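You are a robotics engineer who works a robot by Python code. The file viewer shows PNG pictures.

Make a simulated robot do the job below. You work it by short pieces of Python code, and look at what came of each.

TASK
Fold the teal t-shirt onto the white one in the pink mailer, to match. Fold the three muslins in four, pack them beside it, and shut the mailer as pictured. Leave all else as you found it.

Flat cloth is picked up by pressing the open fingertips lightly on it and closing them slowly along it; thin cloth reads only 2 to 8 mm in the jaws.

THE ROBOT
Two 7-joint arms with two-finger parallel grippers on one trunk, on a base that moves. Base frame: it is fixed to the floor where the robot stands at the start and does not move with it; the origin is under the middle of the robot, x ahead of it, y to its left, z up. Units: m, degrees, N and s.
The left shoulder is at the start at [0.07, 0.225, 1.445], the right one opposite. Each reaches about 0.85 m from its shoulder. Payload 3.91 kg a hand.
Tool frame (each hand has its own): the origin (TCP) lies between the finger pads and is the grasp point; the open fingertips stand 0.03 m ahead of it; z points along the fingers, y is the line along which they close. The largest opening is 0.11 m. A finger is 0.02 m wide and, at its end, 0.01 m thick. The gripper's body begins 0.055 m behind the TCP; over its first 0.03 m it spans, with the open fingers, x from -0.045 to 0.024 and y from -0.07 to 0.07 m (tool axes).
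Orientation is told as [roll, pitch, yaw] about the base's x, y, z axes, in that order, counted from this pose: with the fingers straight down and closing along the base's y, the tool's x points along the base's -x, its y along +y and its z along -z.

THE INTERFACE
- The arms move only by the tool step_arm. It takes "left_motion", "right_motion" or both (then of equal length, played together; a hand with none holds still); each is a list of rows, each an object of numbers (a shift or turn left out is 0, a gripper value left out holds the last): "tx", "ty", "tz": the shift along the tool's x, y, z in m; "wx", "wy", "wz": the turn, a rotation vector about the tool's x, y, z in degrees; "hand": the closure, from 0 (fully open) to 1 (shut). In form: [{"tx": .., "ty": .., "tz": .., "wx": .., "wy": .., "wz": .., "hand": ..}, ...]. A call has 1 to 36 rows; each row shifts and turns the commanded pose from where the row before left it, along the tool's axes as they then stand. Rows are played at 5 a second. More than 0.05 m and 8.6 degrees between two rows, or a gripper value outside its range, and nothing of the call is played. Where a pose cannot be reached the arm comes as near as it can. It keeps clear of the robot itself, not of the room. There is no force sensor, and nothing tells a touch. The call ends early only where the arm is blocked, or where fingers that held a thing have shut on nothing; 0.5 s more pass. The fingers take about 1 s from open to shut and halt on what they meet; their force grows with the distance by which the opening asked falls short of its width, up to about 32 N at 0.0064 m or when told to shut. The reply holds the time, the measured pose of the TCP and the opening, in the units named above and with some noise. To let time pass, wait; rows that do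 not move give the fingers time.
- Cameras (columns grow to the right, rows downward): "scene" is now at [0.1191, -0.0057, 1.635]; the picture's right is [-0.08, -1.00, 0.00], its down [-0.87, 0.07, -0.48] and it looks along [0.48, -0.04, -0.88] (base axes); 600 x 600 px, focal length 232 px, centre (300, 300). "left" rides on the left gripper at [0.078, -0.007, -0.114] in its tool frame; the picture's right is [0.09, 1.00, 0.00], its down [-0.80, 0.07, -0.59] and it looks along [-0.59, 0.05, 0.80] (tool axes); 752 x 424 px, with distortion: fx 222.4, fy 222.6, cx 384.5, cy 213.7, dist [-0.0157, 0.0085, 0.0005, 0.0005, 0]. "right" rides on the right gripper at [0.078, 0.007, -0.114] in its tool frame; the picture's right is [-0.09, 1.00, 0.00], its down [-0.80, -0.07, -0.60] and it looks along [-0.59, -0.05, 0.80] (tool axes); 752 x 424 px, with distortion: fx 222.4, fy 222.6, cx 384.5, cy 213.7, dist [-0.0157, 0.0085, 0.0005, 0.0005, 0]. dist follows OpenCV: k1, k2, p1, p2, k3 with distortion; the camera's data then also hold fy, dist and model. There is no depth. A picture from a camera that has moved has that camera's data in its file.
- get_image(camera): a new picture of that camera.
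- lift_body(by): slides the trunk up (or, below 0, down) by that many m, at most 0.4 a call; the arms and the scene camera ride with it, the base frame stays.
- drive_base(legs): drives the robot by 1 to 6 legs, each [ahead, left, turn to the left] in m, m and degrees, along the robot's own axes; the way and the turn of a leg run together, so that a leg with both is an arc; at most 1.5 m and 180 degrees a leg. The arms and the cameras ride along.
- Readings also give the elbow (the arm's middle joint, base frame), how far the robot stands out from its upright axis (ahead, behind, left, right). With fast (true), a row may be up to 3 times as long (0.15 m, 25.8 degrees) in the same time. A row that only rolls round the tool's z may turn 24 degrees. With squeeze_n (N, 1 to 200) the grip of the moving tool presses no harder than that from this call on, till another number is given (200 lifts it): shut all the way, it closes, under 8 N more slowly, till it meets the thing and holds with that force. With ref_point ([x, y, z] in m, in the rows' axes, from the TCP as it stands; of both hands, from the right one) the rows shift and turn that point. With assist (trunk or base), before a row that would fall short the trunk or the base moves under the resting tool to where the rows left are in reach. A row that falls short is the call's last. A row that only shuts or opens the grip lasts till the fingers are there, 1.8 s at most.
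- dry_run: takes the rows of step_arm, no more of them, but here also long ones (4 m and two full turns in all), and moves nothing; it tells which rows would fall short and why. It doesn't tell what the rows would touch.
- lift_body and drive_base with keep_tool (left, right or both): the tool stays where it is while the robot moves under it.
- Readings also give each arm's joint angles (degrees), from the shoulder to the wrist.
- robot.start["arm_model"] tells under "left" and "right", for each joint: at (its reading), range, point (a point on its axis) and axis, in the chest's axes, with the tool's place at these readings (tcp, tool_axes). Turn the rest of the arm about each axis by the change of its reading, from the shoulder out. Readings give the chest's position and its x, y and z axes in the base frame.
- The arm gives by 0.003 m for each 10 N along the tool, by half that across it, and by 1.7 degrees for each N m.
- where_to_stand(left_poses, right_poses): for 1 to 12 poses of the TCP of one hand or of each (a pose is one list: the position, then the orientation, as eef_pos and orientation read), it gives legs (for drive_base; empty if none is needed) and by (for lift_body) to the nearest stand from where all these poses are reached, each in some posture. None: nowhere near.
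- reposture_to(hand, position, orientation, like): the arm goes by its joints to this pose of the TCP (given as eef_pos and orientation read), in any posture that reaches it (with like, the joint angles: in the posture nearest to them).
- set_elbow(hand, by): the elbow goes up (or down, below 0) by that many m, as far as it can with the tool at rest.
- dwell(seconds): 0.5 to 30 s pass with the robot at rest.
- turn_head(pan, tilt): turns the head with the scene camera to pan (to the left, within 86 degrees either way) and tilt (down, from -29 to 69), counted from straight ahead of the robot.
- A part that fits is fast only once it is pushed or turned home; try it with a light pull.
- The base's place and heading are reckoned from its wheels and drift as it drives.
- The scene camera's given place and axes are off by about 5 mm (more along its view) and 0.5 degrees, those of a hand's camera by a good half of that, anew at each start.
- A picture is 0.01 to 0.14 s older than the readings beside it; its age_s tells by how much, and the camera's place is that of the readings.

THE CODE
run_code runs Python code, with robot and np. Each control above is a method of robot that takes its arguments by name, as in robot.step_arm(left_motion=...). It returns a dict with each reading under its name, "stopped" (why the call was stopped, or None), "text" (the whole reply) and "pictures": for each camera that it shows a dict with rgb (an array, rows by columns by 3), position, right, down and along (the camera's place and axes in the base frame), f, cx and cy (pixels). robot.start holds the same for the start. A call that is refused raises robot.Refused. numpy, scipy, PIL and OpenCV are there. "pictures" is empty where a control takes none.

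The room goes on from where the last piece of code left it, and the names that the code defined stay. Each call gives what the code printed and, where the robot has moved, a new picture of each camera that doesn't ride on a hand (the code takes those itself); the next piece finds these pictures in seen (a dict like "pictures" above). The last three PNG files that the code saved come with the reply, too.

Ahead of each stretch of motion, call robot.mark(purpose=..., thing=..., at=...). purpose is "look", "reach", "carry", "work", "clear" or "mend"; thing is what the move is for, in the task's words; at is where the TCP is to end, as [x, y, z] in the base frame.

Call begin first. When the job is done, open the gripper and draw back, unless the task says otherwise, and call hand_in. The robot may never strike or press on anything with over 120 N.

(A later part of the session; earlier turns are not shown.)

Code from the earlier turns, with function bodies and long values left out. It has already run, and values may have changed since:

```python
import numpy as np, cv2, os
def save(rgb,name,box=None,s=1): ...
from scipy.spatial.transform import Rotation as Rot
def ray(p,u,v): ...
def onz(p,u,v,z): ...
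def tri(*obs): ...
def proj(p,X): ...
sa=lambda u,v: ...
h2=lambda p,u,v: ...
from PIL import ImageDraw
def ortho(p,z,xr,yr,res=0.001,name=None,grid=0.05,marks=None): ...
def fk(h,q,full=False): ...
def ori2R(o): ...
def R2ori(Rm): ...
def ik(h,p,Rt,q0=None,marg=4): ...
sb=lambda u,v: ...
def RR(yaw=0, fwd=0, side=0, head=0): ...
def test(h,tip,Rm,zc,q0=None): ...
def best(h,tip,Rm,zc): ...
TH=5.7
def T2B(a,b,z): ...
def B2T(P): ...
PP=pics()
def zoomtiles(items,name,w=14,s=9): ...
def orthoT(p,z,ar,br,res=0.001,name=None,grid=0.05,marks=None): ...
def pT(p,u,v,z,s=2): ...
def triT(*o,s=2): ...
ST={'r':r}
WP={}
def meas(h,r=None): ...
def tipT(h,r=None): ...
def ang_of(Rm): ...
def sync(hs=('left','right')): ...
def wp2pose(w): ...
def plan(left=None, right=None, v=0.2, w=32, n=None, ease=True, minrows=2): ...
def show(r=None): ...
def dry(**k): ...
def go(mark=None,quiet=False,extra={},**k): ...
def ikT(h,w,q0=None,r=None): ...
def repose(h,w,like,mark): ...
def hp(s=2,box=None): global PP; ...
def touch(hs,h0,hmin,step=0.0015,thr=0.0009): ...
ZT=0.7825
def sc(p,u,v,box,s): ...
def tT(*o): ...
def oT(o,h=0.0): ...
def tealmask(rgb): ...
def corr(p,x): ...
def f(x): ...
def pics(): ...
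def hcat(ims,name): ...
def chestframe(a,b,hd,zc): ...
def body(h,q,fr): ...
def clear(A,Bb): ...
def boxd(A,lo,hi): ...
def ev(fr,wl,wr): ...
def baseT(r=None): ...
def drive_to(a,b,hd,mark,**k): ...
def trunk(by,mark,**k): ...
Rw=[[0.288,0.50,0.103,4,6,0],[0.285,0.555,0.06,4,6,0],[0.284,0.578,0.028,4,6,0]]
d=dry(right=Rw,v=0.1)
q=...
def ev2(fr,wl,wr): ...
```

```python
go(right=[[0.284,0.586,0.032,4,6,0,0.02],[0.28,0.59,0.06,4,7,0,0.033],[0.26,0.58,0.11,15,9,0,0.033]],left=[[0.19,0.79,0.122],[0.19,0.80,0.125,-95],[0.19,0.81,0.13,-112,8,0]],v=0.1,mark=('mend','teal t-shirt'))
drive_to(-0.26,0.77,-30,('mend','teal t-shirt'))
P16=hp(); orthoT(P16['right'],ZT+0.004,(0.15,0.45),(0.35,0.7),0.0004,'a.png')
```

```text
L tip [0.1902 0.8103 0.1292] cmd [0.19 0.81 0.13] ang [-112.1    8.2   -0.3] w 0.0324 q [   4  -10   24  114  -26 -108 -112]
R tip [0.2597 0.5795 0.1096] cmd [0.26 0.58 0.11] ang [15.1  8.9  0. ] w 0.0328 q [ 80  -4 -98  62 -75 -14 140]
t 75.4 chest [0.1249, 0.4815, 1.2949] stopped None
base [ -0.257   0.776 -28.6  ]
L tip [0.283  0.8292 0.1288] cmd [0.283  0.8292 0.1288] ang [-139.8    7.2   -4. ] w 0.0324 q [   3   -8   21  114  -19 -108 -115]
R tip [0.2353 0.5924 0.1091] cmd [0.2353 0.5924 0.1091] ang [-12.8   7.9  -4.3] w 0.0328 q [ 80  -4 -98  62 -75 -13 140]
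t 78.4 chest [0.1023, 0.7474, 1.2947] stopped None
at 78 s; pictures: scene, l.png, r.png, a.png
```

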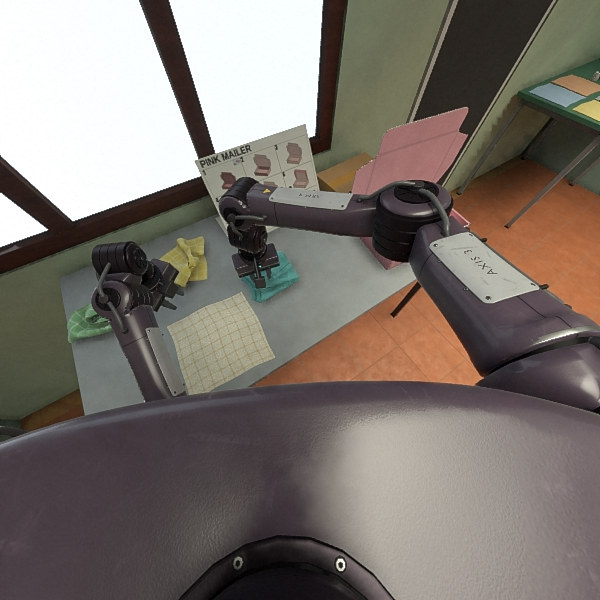

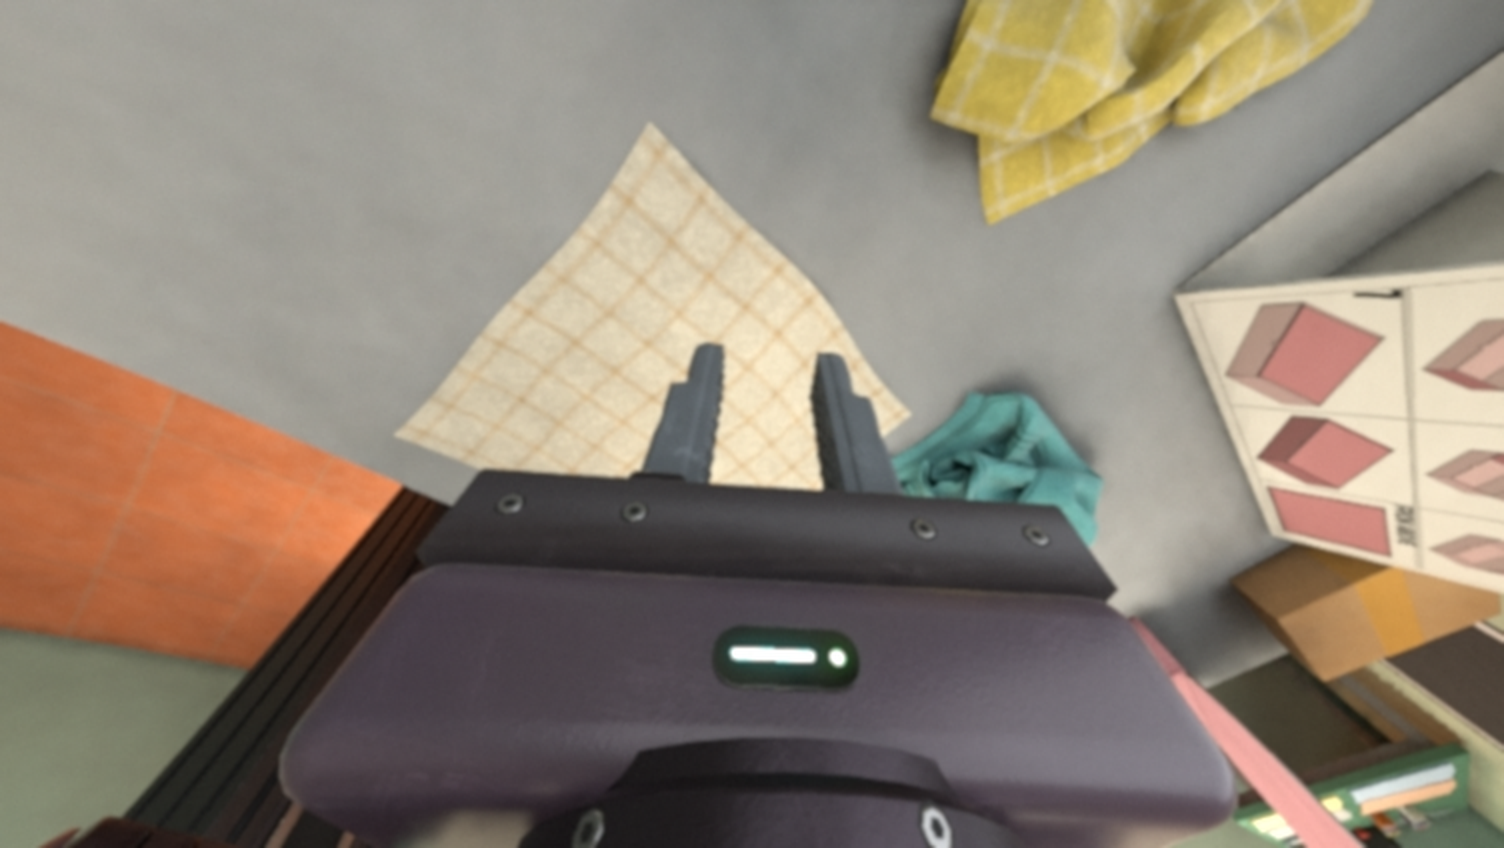

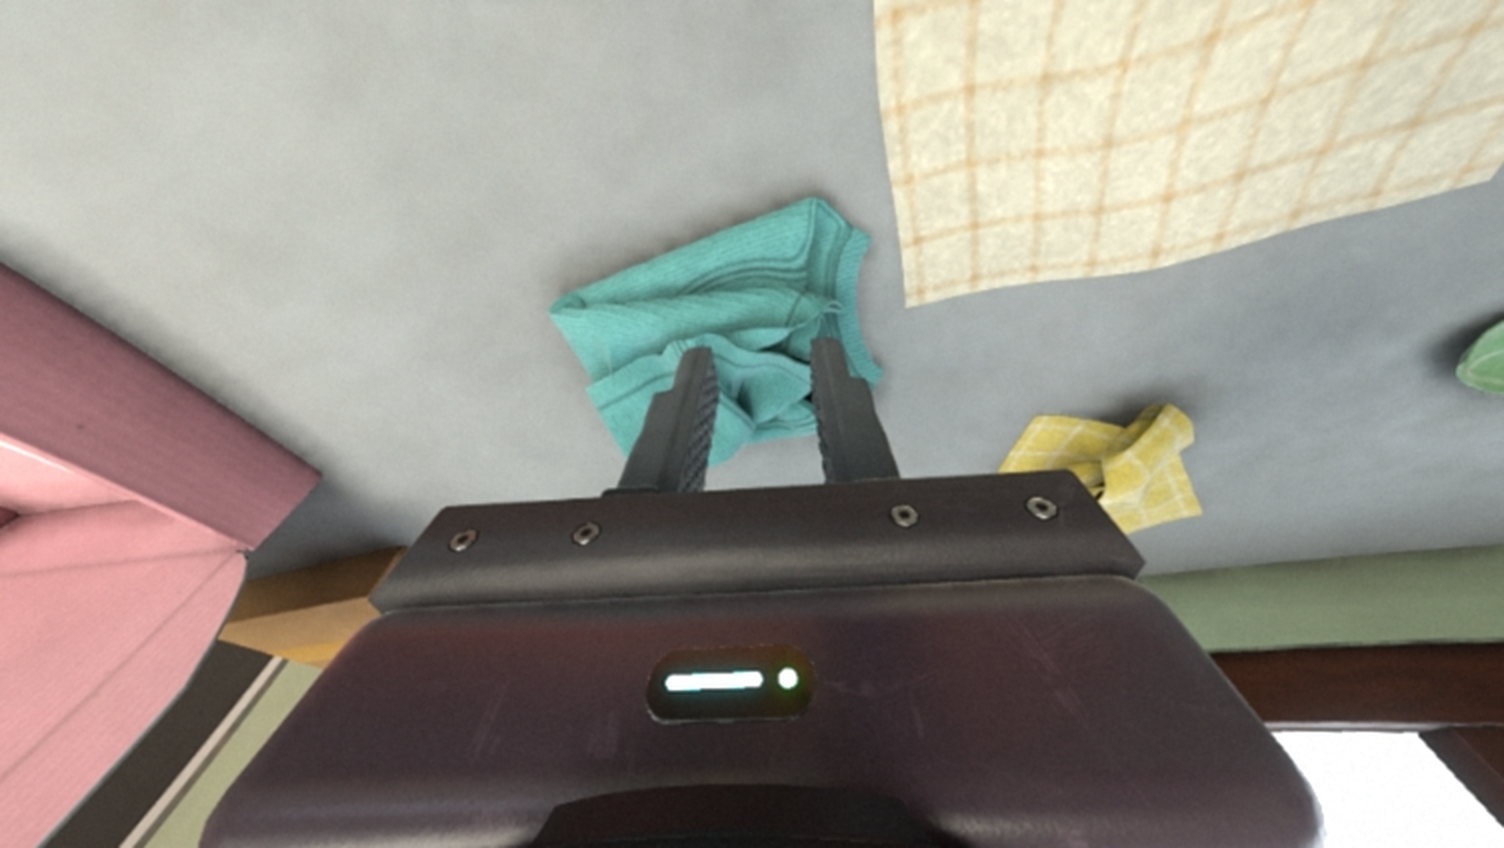

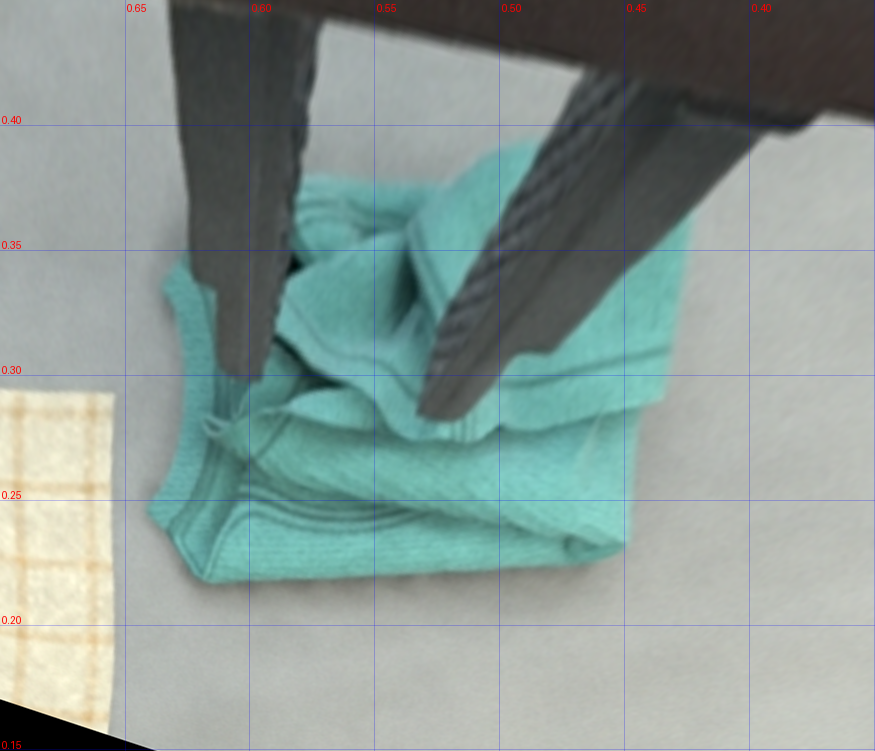

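```python
print([oT(h2(P16['left'],*uv),0.005) for uv in ((1027,394),(975,392),(909,413))])
print([oT(h2(P16['right'],*uv),0.005) for uv in ((817,197),(869,237),(906,306))])
orthoT(P16['left'],ZT+0.005,(0.2,0.45),(0.45,0.7),0.0003,'a.png')
Lw=[[0.35,0.70,0.09,-165,3,0,0.033],[0.355,0.615,0.04,-176,2,0],[0.355,0.607,0.018,-176,2,0]]
Rw=[[0.228,0.60,0.08,0,11,0,0.033],[0.228,0.608,0.04,4,12,0],[0.228,0.609,0.018,4,12,0]]
d=dry(left=Lw,right=Rw,v=0.13)
ql,_=ikT('left',Lw[-1],ST['r']['left_joint angles']); qr,_=ikT('right',Rw[-1],ST['r']['right_joint angles']); print(ql.round(),qr.round(),clear(body('left',ql,ST['r']),body('right',qr,ST['r'])))
```

```text
[array([0.3666, 0.6039, 0.005 ]), array([0.3387, 0.6393, 0.005 ]), array([0.2933, 0.6644, 0.005 ])]
[array([0.2178, 0.6199, 0.005 ]), array([0.245 , 0.6409, 0.005 ]), array([0.2911, 0.6548, 0.005 ])]
rows 12 every row is in reach
[  37.   -3.   -8.   50.  -14.  -84. -125.] [  72.   -3. -107.   61.  -58.  -15.  120.] 0.016185417405264885
at 78 s; pictures: scene, a.png
```

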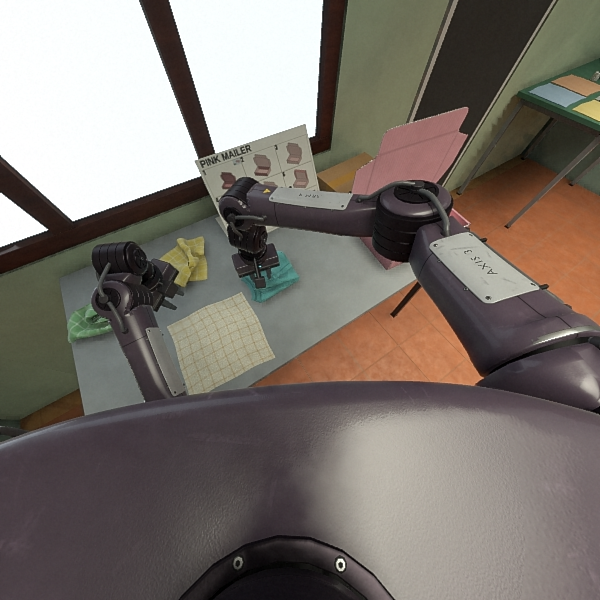

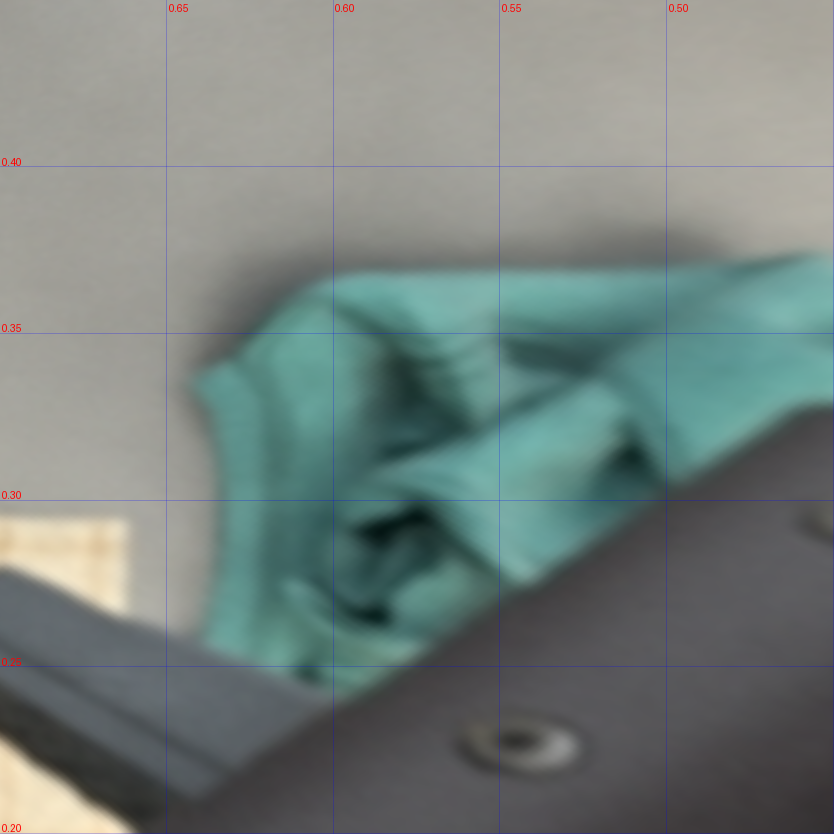

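```python
Lw=[[0.35,0.70,0.09,-165,3,0,0.042],[0.358,0.612,0.04,-176,1,0],[0.358,0.603,0.018,-176,1,0]]
Rw=[[0.228,0.605,0.08,0,10,0,0.039],[0.229,0.615,0.04,3,10,0],[0.229,0.6165,0.018,3,10,0]]
d=dry(left=Lw,right=Rw,v=0.13)
if 'every row' in d['text']:
    go(left=Lw,right=Rw,v=0.13,mark=('mend','teal t-shirt'))
    P17=hp(3,(180,20,560,280))
```

```text
rows 12 every row is in reach
L tip [0.3578 0.6028 0.0175] cmd [0.358 0.603 0.018] ang [-176.2    0.8    0.2] w 0.0402 q [  39   -2   -8   46  -22  -84 -118]
R tip [0.229  0.6169 0.0181] cmd [0.229  0.6165 0.018 ] ang [ 2.7 10.   0.4] w 0.0398 q [  71   -5 -104   57  -60  -14  120]
t 81.3 chest [0.1031, 0.7467, 1.2947] stopped None
at 81 s; pictures: scene, l.png, r.png
```

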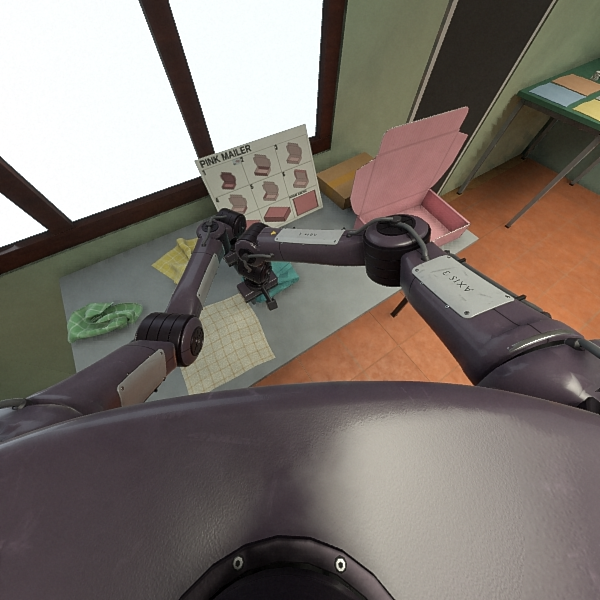

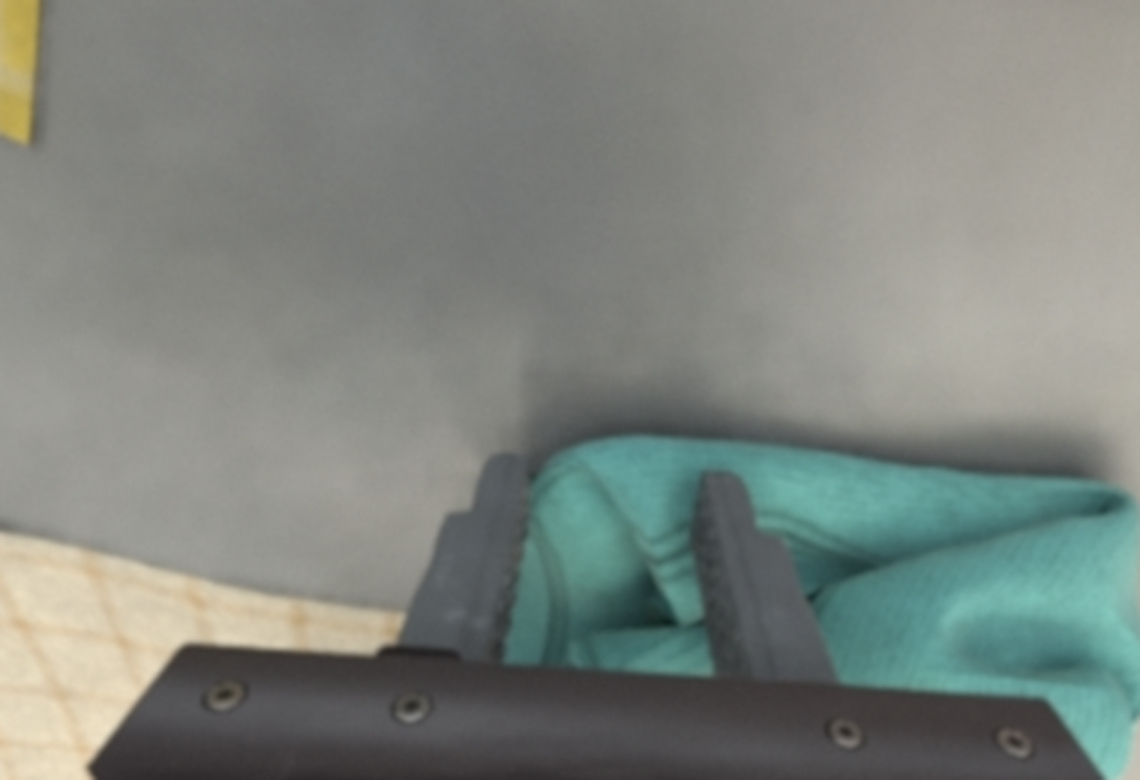

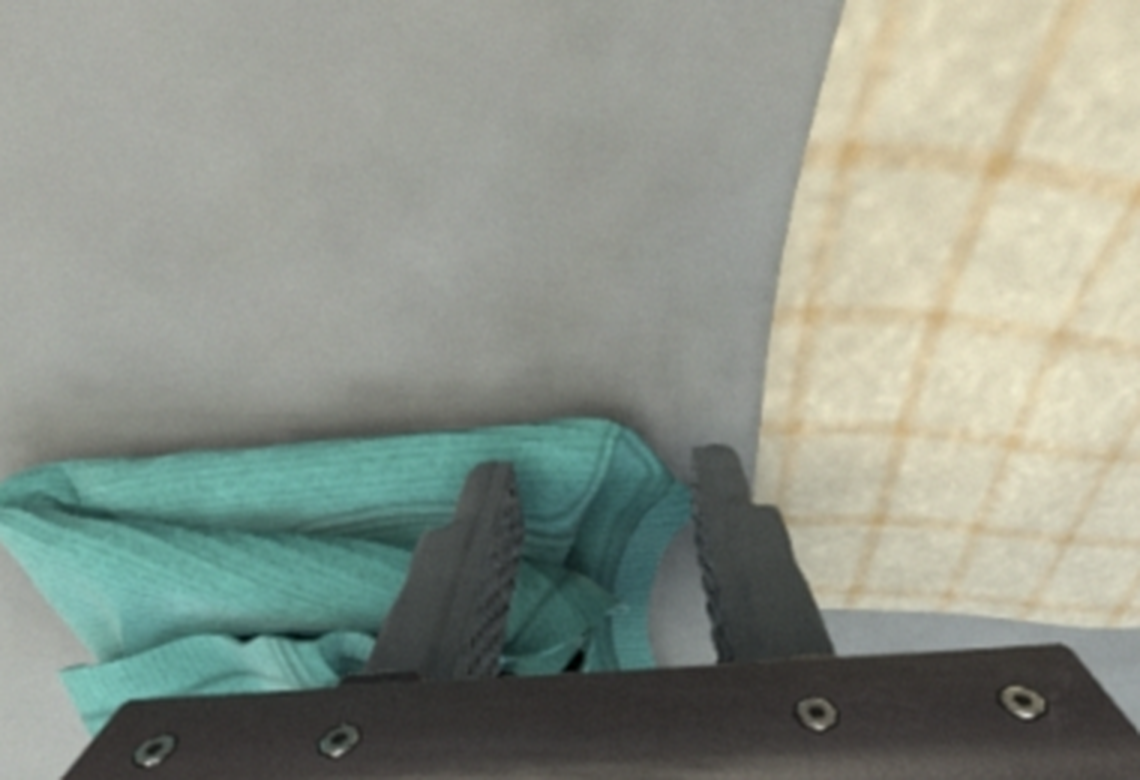

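```python
def foot(p,w,h=0.004,rad=0.09,res=0.0003,extra=[]):
    ar=(w[0]-rad,w[0]+rad); br=(w[1]-rad,w[1]+rad)
    im=orthoT(p,ZT+h,ar,br,res,None,0.02); d=ImageDraw.Draw(im)
    for ww in [w]+extra:
        Rm=RR(ww[3],ww[4],ww[5],0)
        for s in (-1,1):
            P=[np.array(ww[:3],float)+Rm@np.array([x,s*y,0]) for x,y in ((-.01,ww[6]/2),(.01,ww[6]/2),(.01,ww[6]/2+.01),(-.01,ww[6]/2+.01))]
            d.polygon([((br[1]-q[1])/res,(ar[1]-q[0])/res) for q in P],outline=(255,0,0))
    return im
hcat([foot(P17['left'],WP['left']),foot(P17['right'],WP['right'])],'a.png')
```

```text
at 81 s; pictures: a.png
```

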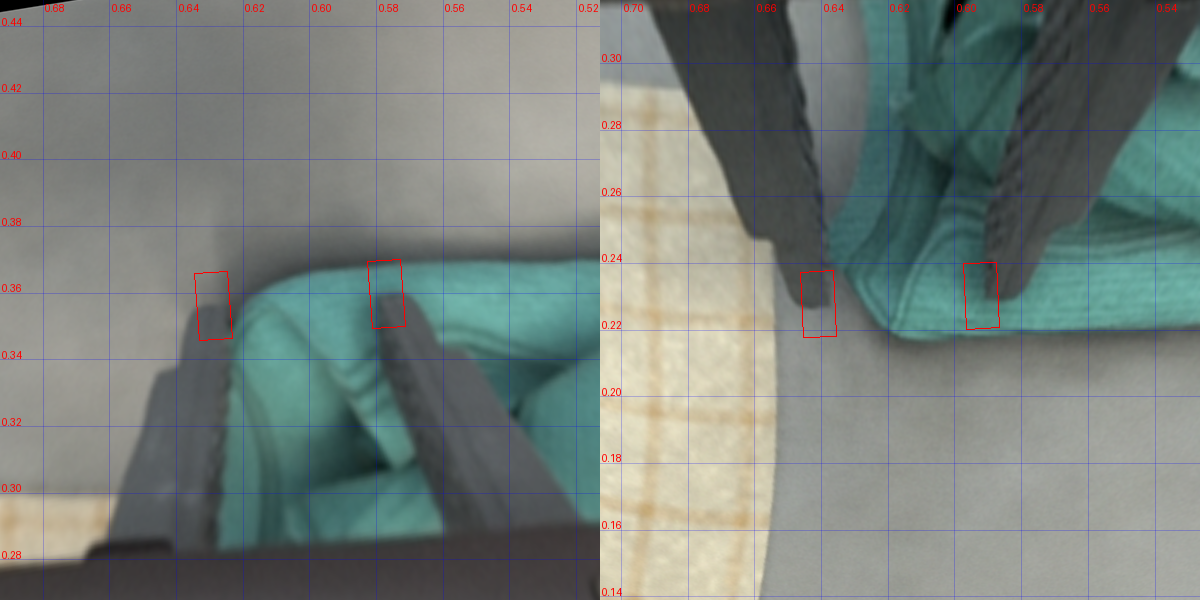

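```python
go(left=[[0.356,0.608,0.008,-176,1,-1.5],[0.356,0.608,-0.001]],right=[[0.229,0.618,0.009,3,10,-1.5],[0.229,0.618,0.0002]],v=0.06,mark=('mend','teal t-shirt'))
go(left=[0.357,0.592,None,None,None,None,0.0],right=[0.23,0.602,None,None,None,None,0.0],n=9,ease=False)
Lw=[[0.357,0.588,0.025,-176,1,0]]; Rw=[[0.23,0.598,0.025,3,10,0]]
go(left=Lw,right=Rw,v=0.06)
P18=hp(3,(180,20,560,280))
```

```text
L tip [0.3562 0.6072 0.0014] cmd [ 0.356  0.608 -0.001] ang [-176.2    1.2   -1.5] w 0.0402 q [  38   -2   -8   45  -23  -80 -118]
R tip [0.2288 0.6183 0.0011] cmd [2.29e-01 6.18e-01 2.00e-04] ang [ 3.  10.  -1.3] w 0.0402 q [  70   -8 -108   53  -59  -14  120]
t 82.3 chest [0.1018, 0.7471, 1.2947] stopped None
L tip [0.3579 0.5914 0.002 ] cmd [ 0.357  0.592 -0.001] ang [-176.1    0.8   -1.5] w 0.0051 q [  41   -3   -9   40  -21  -78 -118]
R tip [0.2301 0.6025 0.0012] cmd [2.30e-01 6.02e-01 2.00e-04] ang [ 3.  10.  -1.6] w 0.0035 q [  71   -6 -108   54  -59  -14  119]
t 84.3 chest [0.1018, 0.7471, 1.2946] stopped None
L tip [0.3575 0.5876 0.0248] cmd [0.357 0.588 0.025] ang [-1.761e+02  1.100e+00  1.000e-01] w 0.0047 q [  41   -3   -9   44  -22  -83 -117]
R tip [0.2296 0.5976 0.0245] cmd [0.23  0.598 0.025] ang [3.2 9.9 0.1] w 0.0035 q [  73   -3 -105   59  -61  -13  120]
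t 85.4 chest [0.103, 0.7463, 1.2946] stopped None
at 85 s; pictures: scene, l.png, r.png
```

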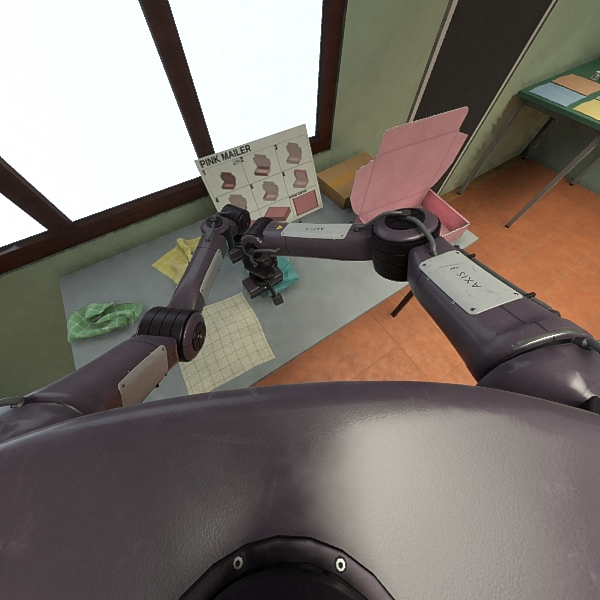

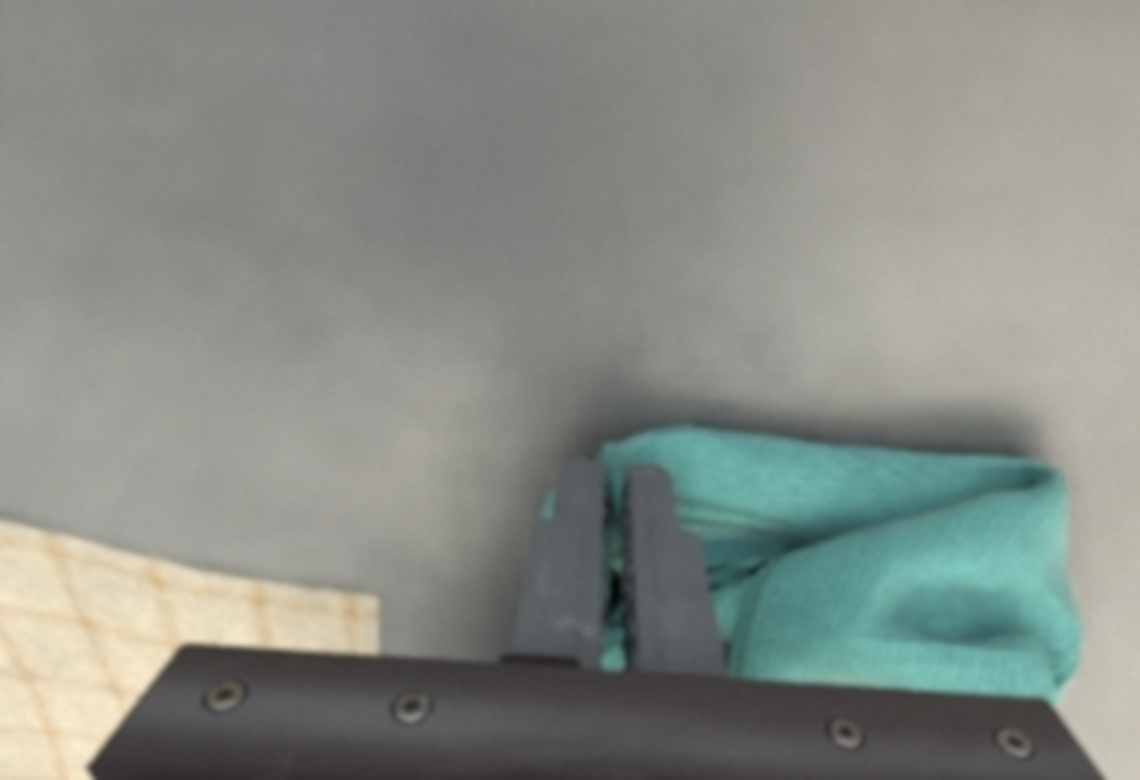

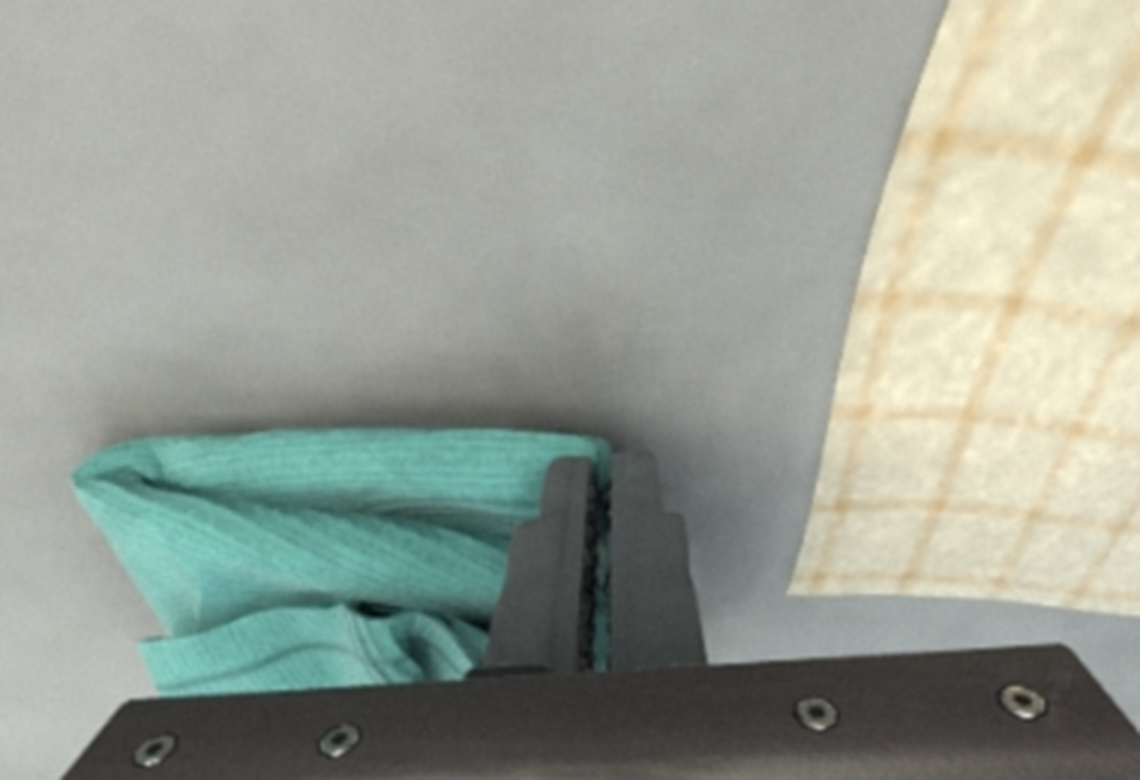

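```python
def pose_from(tip,Rtab,ref_yaw,w=None):
    y,f,s=ang_of(Rot.from_euler('z',TH,degrees=True).as_matrix()@Rtab)
    y+=360*round((ref_yaw-y)/360); return [*tip,y,f,s,w]
def pair(c,psi,s,f=0,lam=(6,6),dy=0,yaws=(-90,90),dh=0,w=None):
    u=np.array([np.cos(np.radians(psi)),np.sin(np.radians(psi)),0]); c=np.array(c,float); hd=psi-90+dy
    Lp=pose_from(c+s*u+[0,0,dh/2],RR(yaws[0],f,-lam[0],hd),yaws[0]+hd,w); Rp=pose_from(c-s*u-[0,0,dh/2],RR(yaws[1],f,lam[1],hd),yaws[1]+hd,w)
    return Lp,Rp
def pairs(*ps): return dict(left=[p[0] for p in ps],right=[p[1] for p in ps])
go(**pairs(pair((0.295,0.57,0.075),-4.5,0.0638,0,(1,10),8)),v=0.08,mark=('mend','teal t-shirt'))
trunk(0.149,('mend','teal t-shirt'))
k=pairs(pair((0.297,0.54,0.29),0,0.0638,3,(0,14),5),pair((0.30,0.51,0.345),30,0.0638,15,(4,10),2),pair((0.305,0.47,0.35),61.4,0.0638,28,(8,8),0))
d=dry(**k,v=0.12)
P19=hp(); save(PP['scene']['rgb'],'a.png',(180,160,380,330),7)
```

```text
L tip [0.3584 0.565  0.0748] cmd [0.3586 0.565  0.075 ] ang [-176.6   -0.8   -0. ] w 0.0047 q [  46   -6   -6   44  -24  -90 -116]
R tip [0.2314 0.5744 0.0745] cmd [0.2314 0.575  0.075 ] ang [3.4 9.8 0.8] w 0.0035 q [  78    3 -102   66  -65  -11  121]
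t 87.4 chest [0.1032, 0.7463, 1.2949] stopped None
L tip [0.3596 0.5652 0.2229] cmd [0.3596 0.5652 0.2229] ang [-176.6   -0.9    0. ] w 0.0047 q [  46   -7   -6   44  -20  -90 -119]
R tip [0.2314 0.5742 0.2228] cmd [0.2314 0.5742 0.2228] ang [3.4 9.8 0.8] w 0.0035 q [  78    3 -102   66  -65  -11  121]
t 89.7 chest [0.1039, 0.746, 1.4435] stopped None
rows 14 every row is in reach
at 90 s; pictures: scene, l.png, r.png, a.png
```

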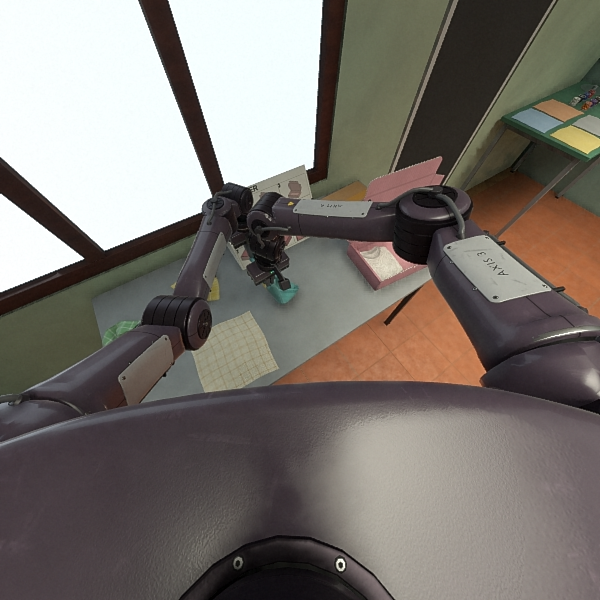

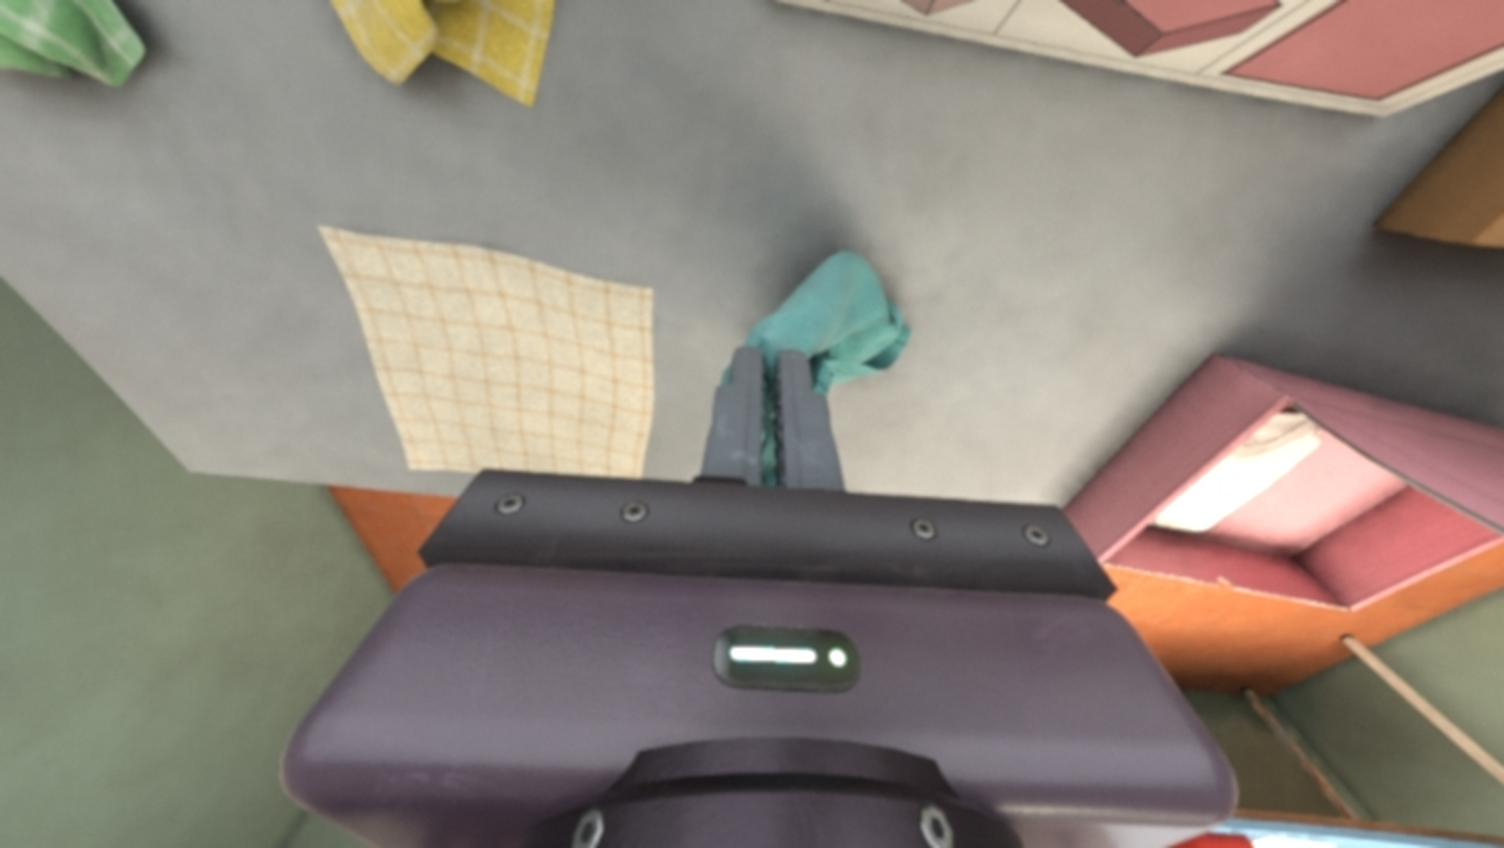

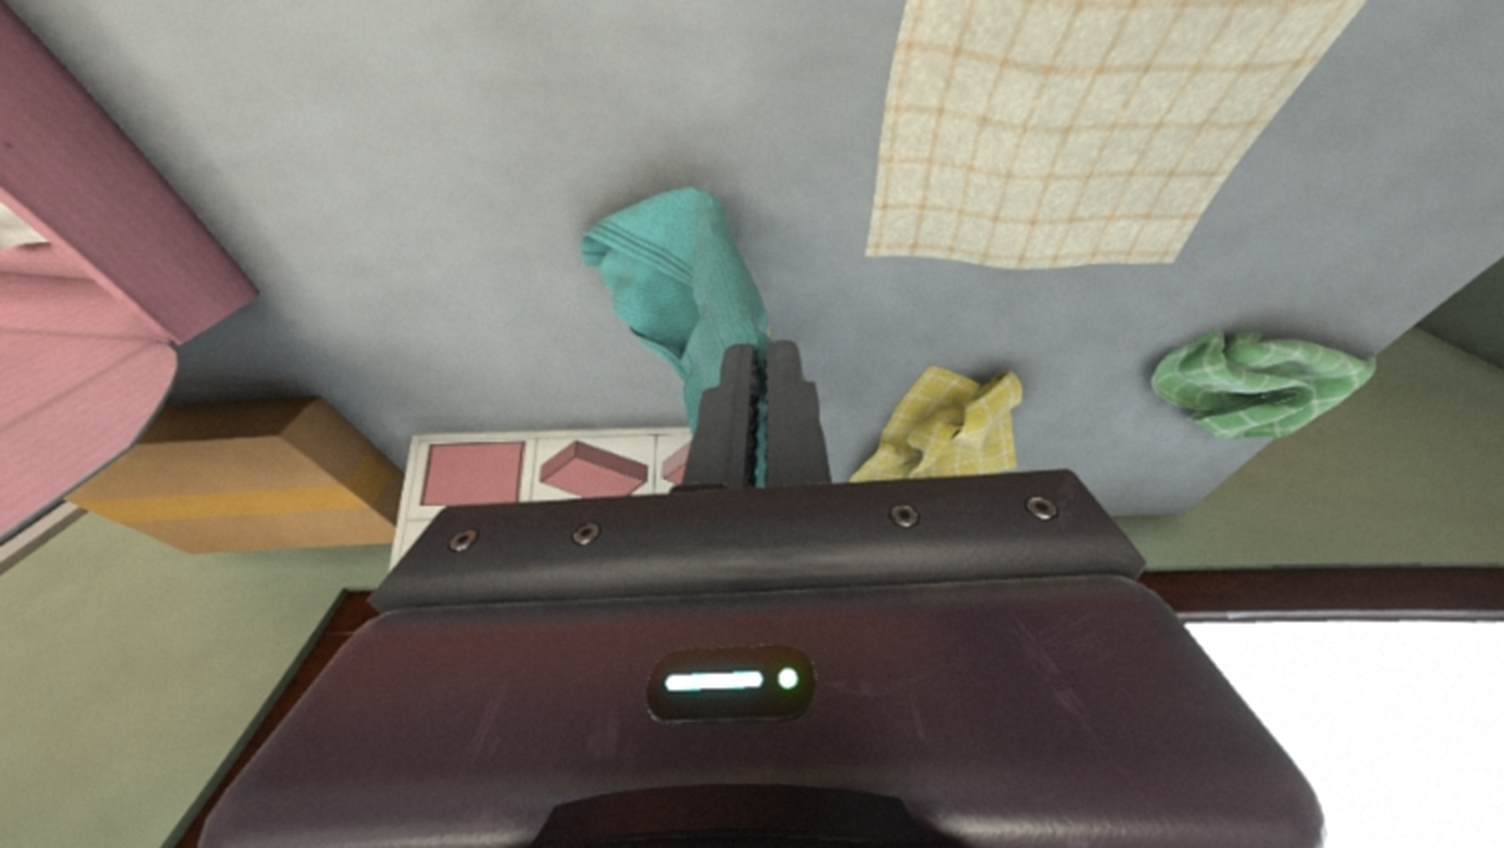

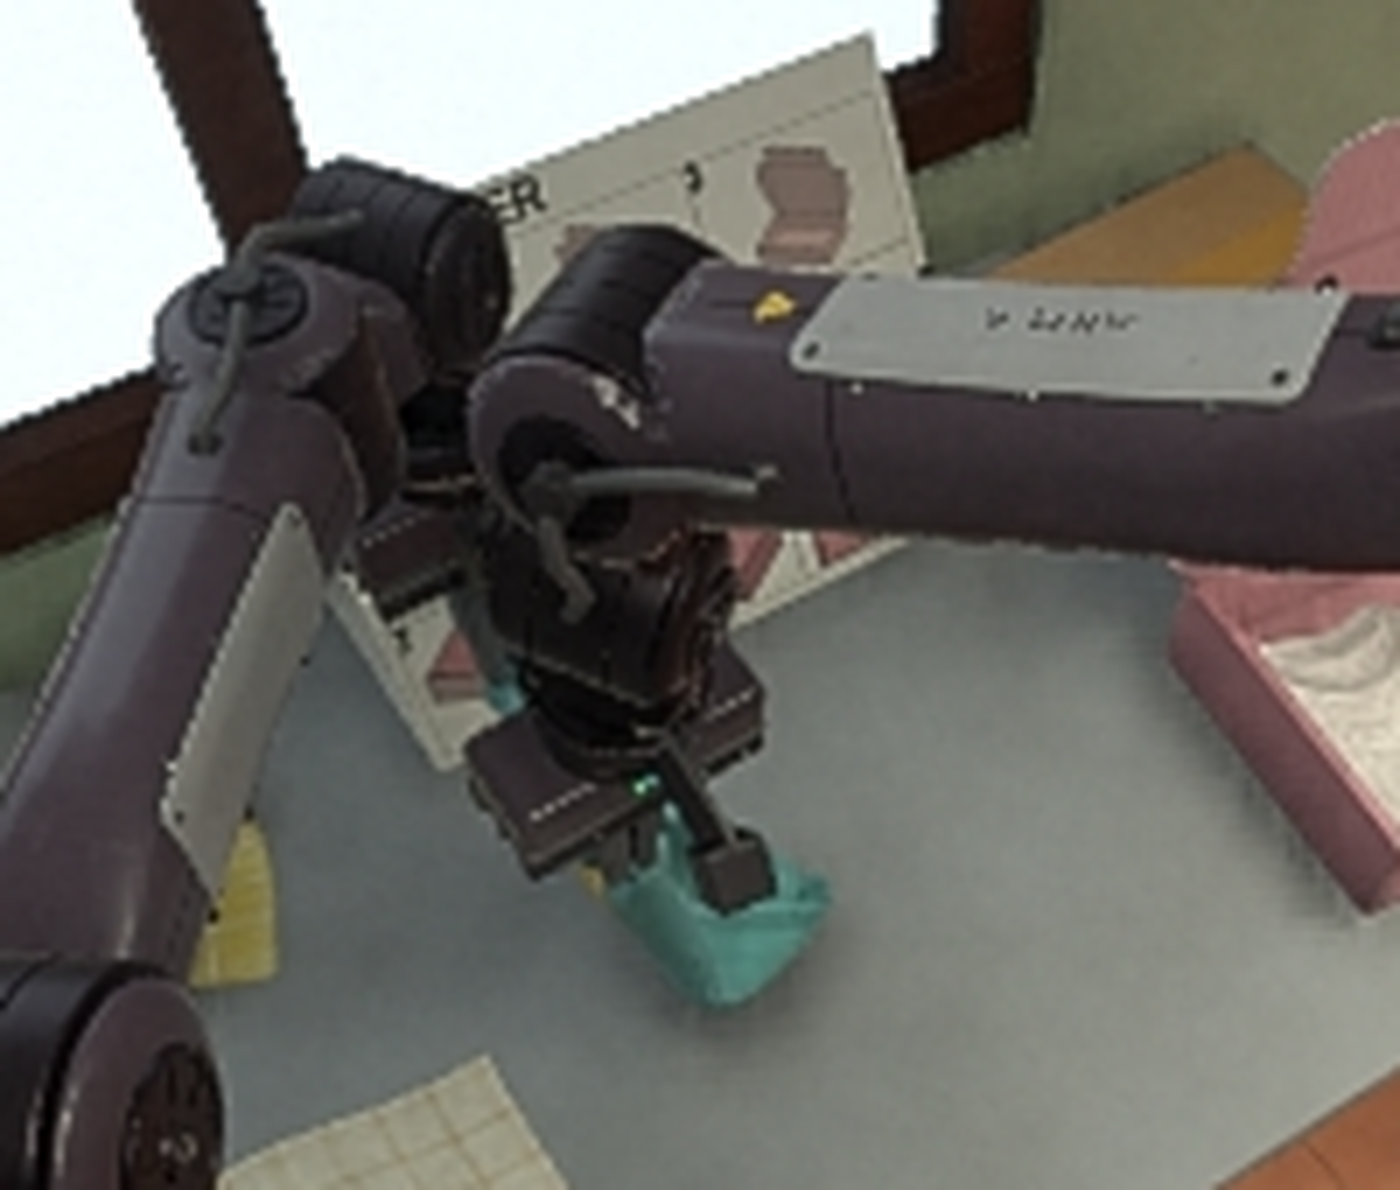

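```python
go(**k,v=0.12,mark=('mend','teal t-shirt'))
P20=hp(); save(PP['scene']['rgb'],'a.png',(210,160,410,330),7)
```

```text
L tip [0.3341 0.5253 0.3512] cmd [0.3355 0.526  0.35  ] ang [-116.8   21.1  -20.3] w 0.0047 q [ 26  -8 -14  90   1 -87 -78]
R tip [0.2737 0.414  0.3516] cmd [0.2745 0.414  0.35  ] ang [65.  28.9 -6. ] w 0.0031 q [  98   25 -111   85  -52  -12   58]
t 93.7 chest [0.1029, 0.7455, 1.4442] stopped None
at 94 s; pictures: scene, l.png, r.png, a.png
```

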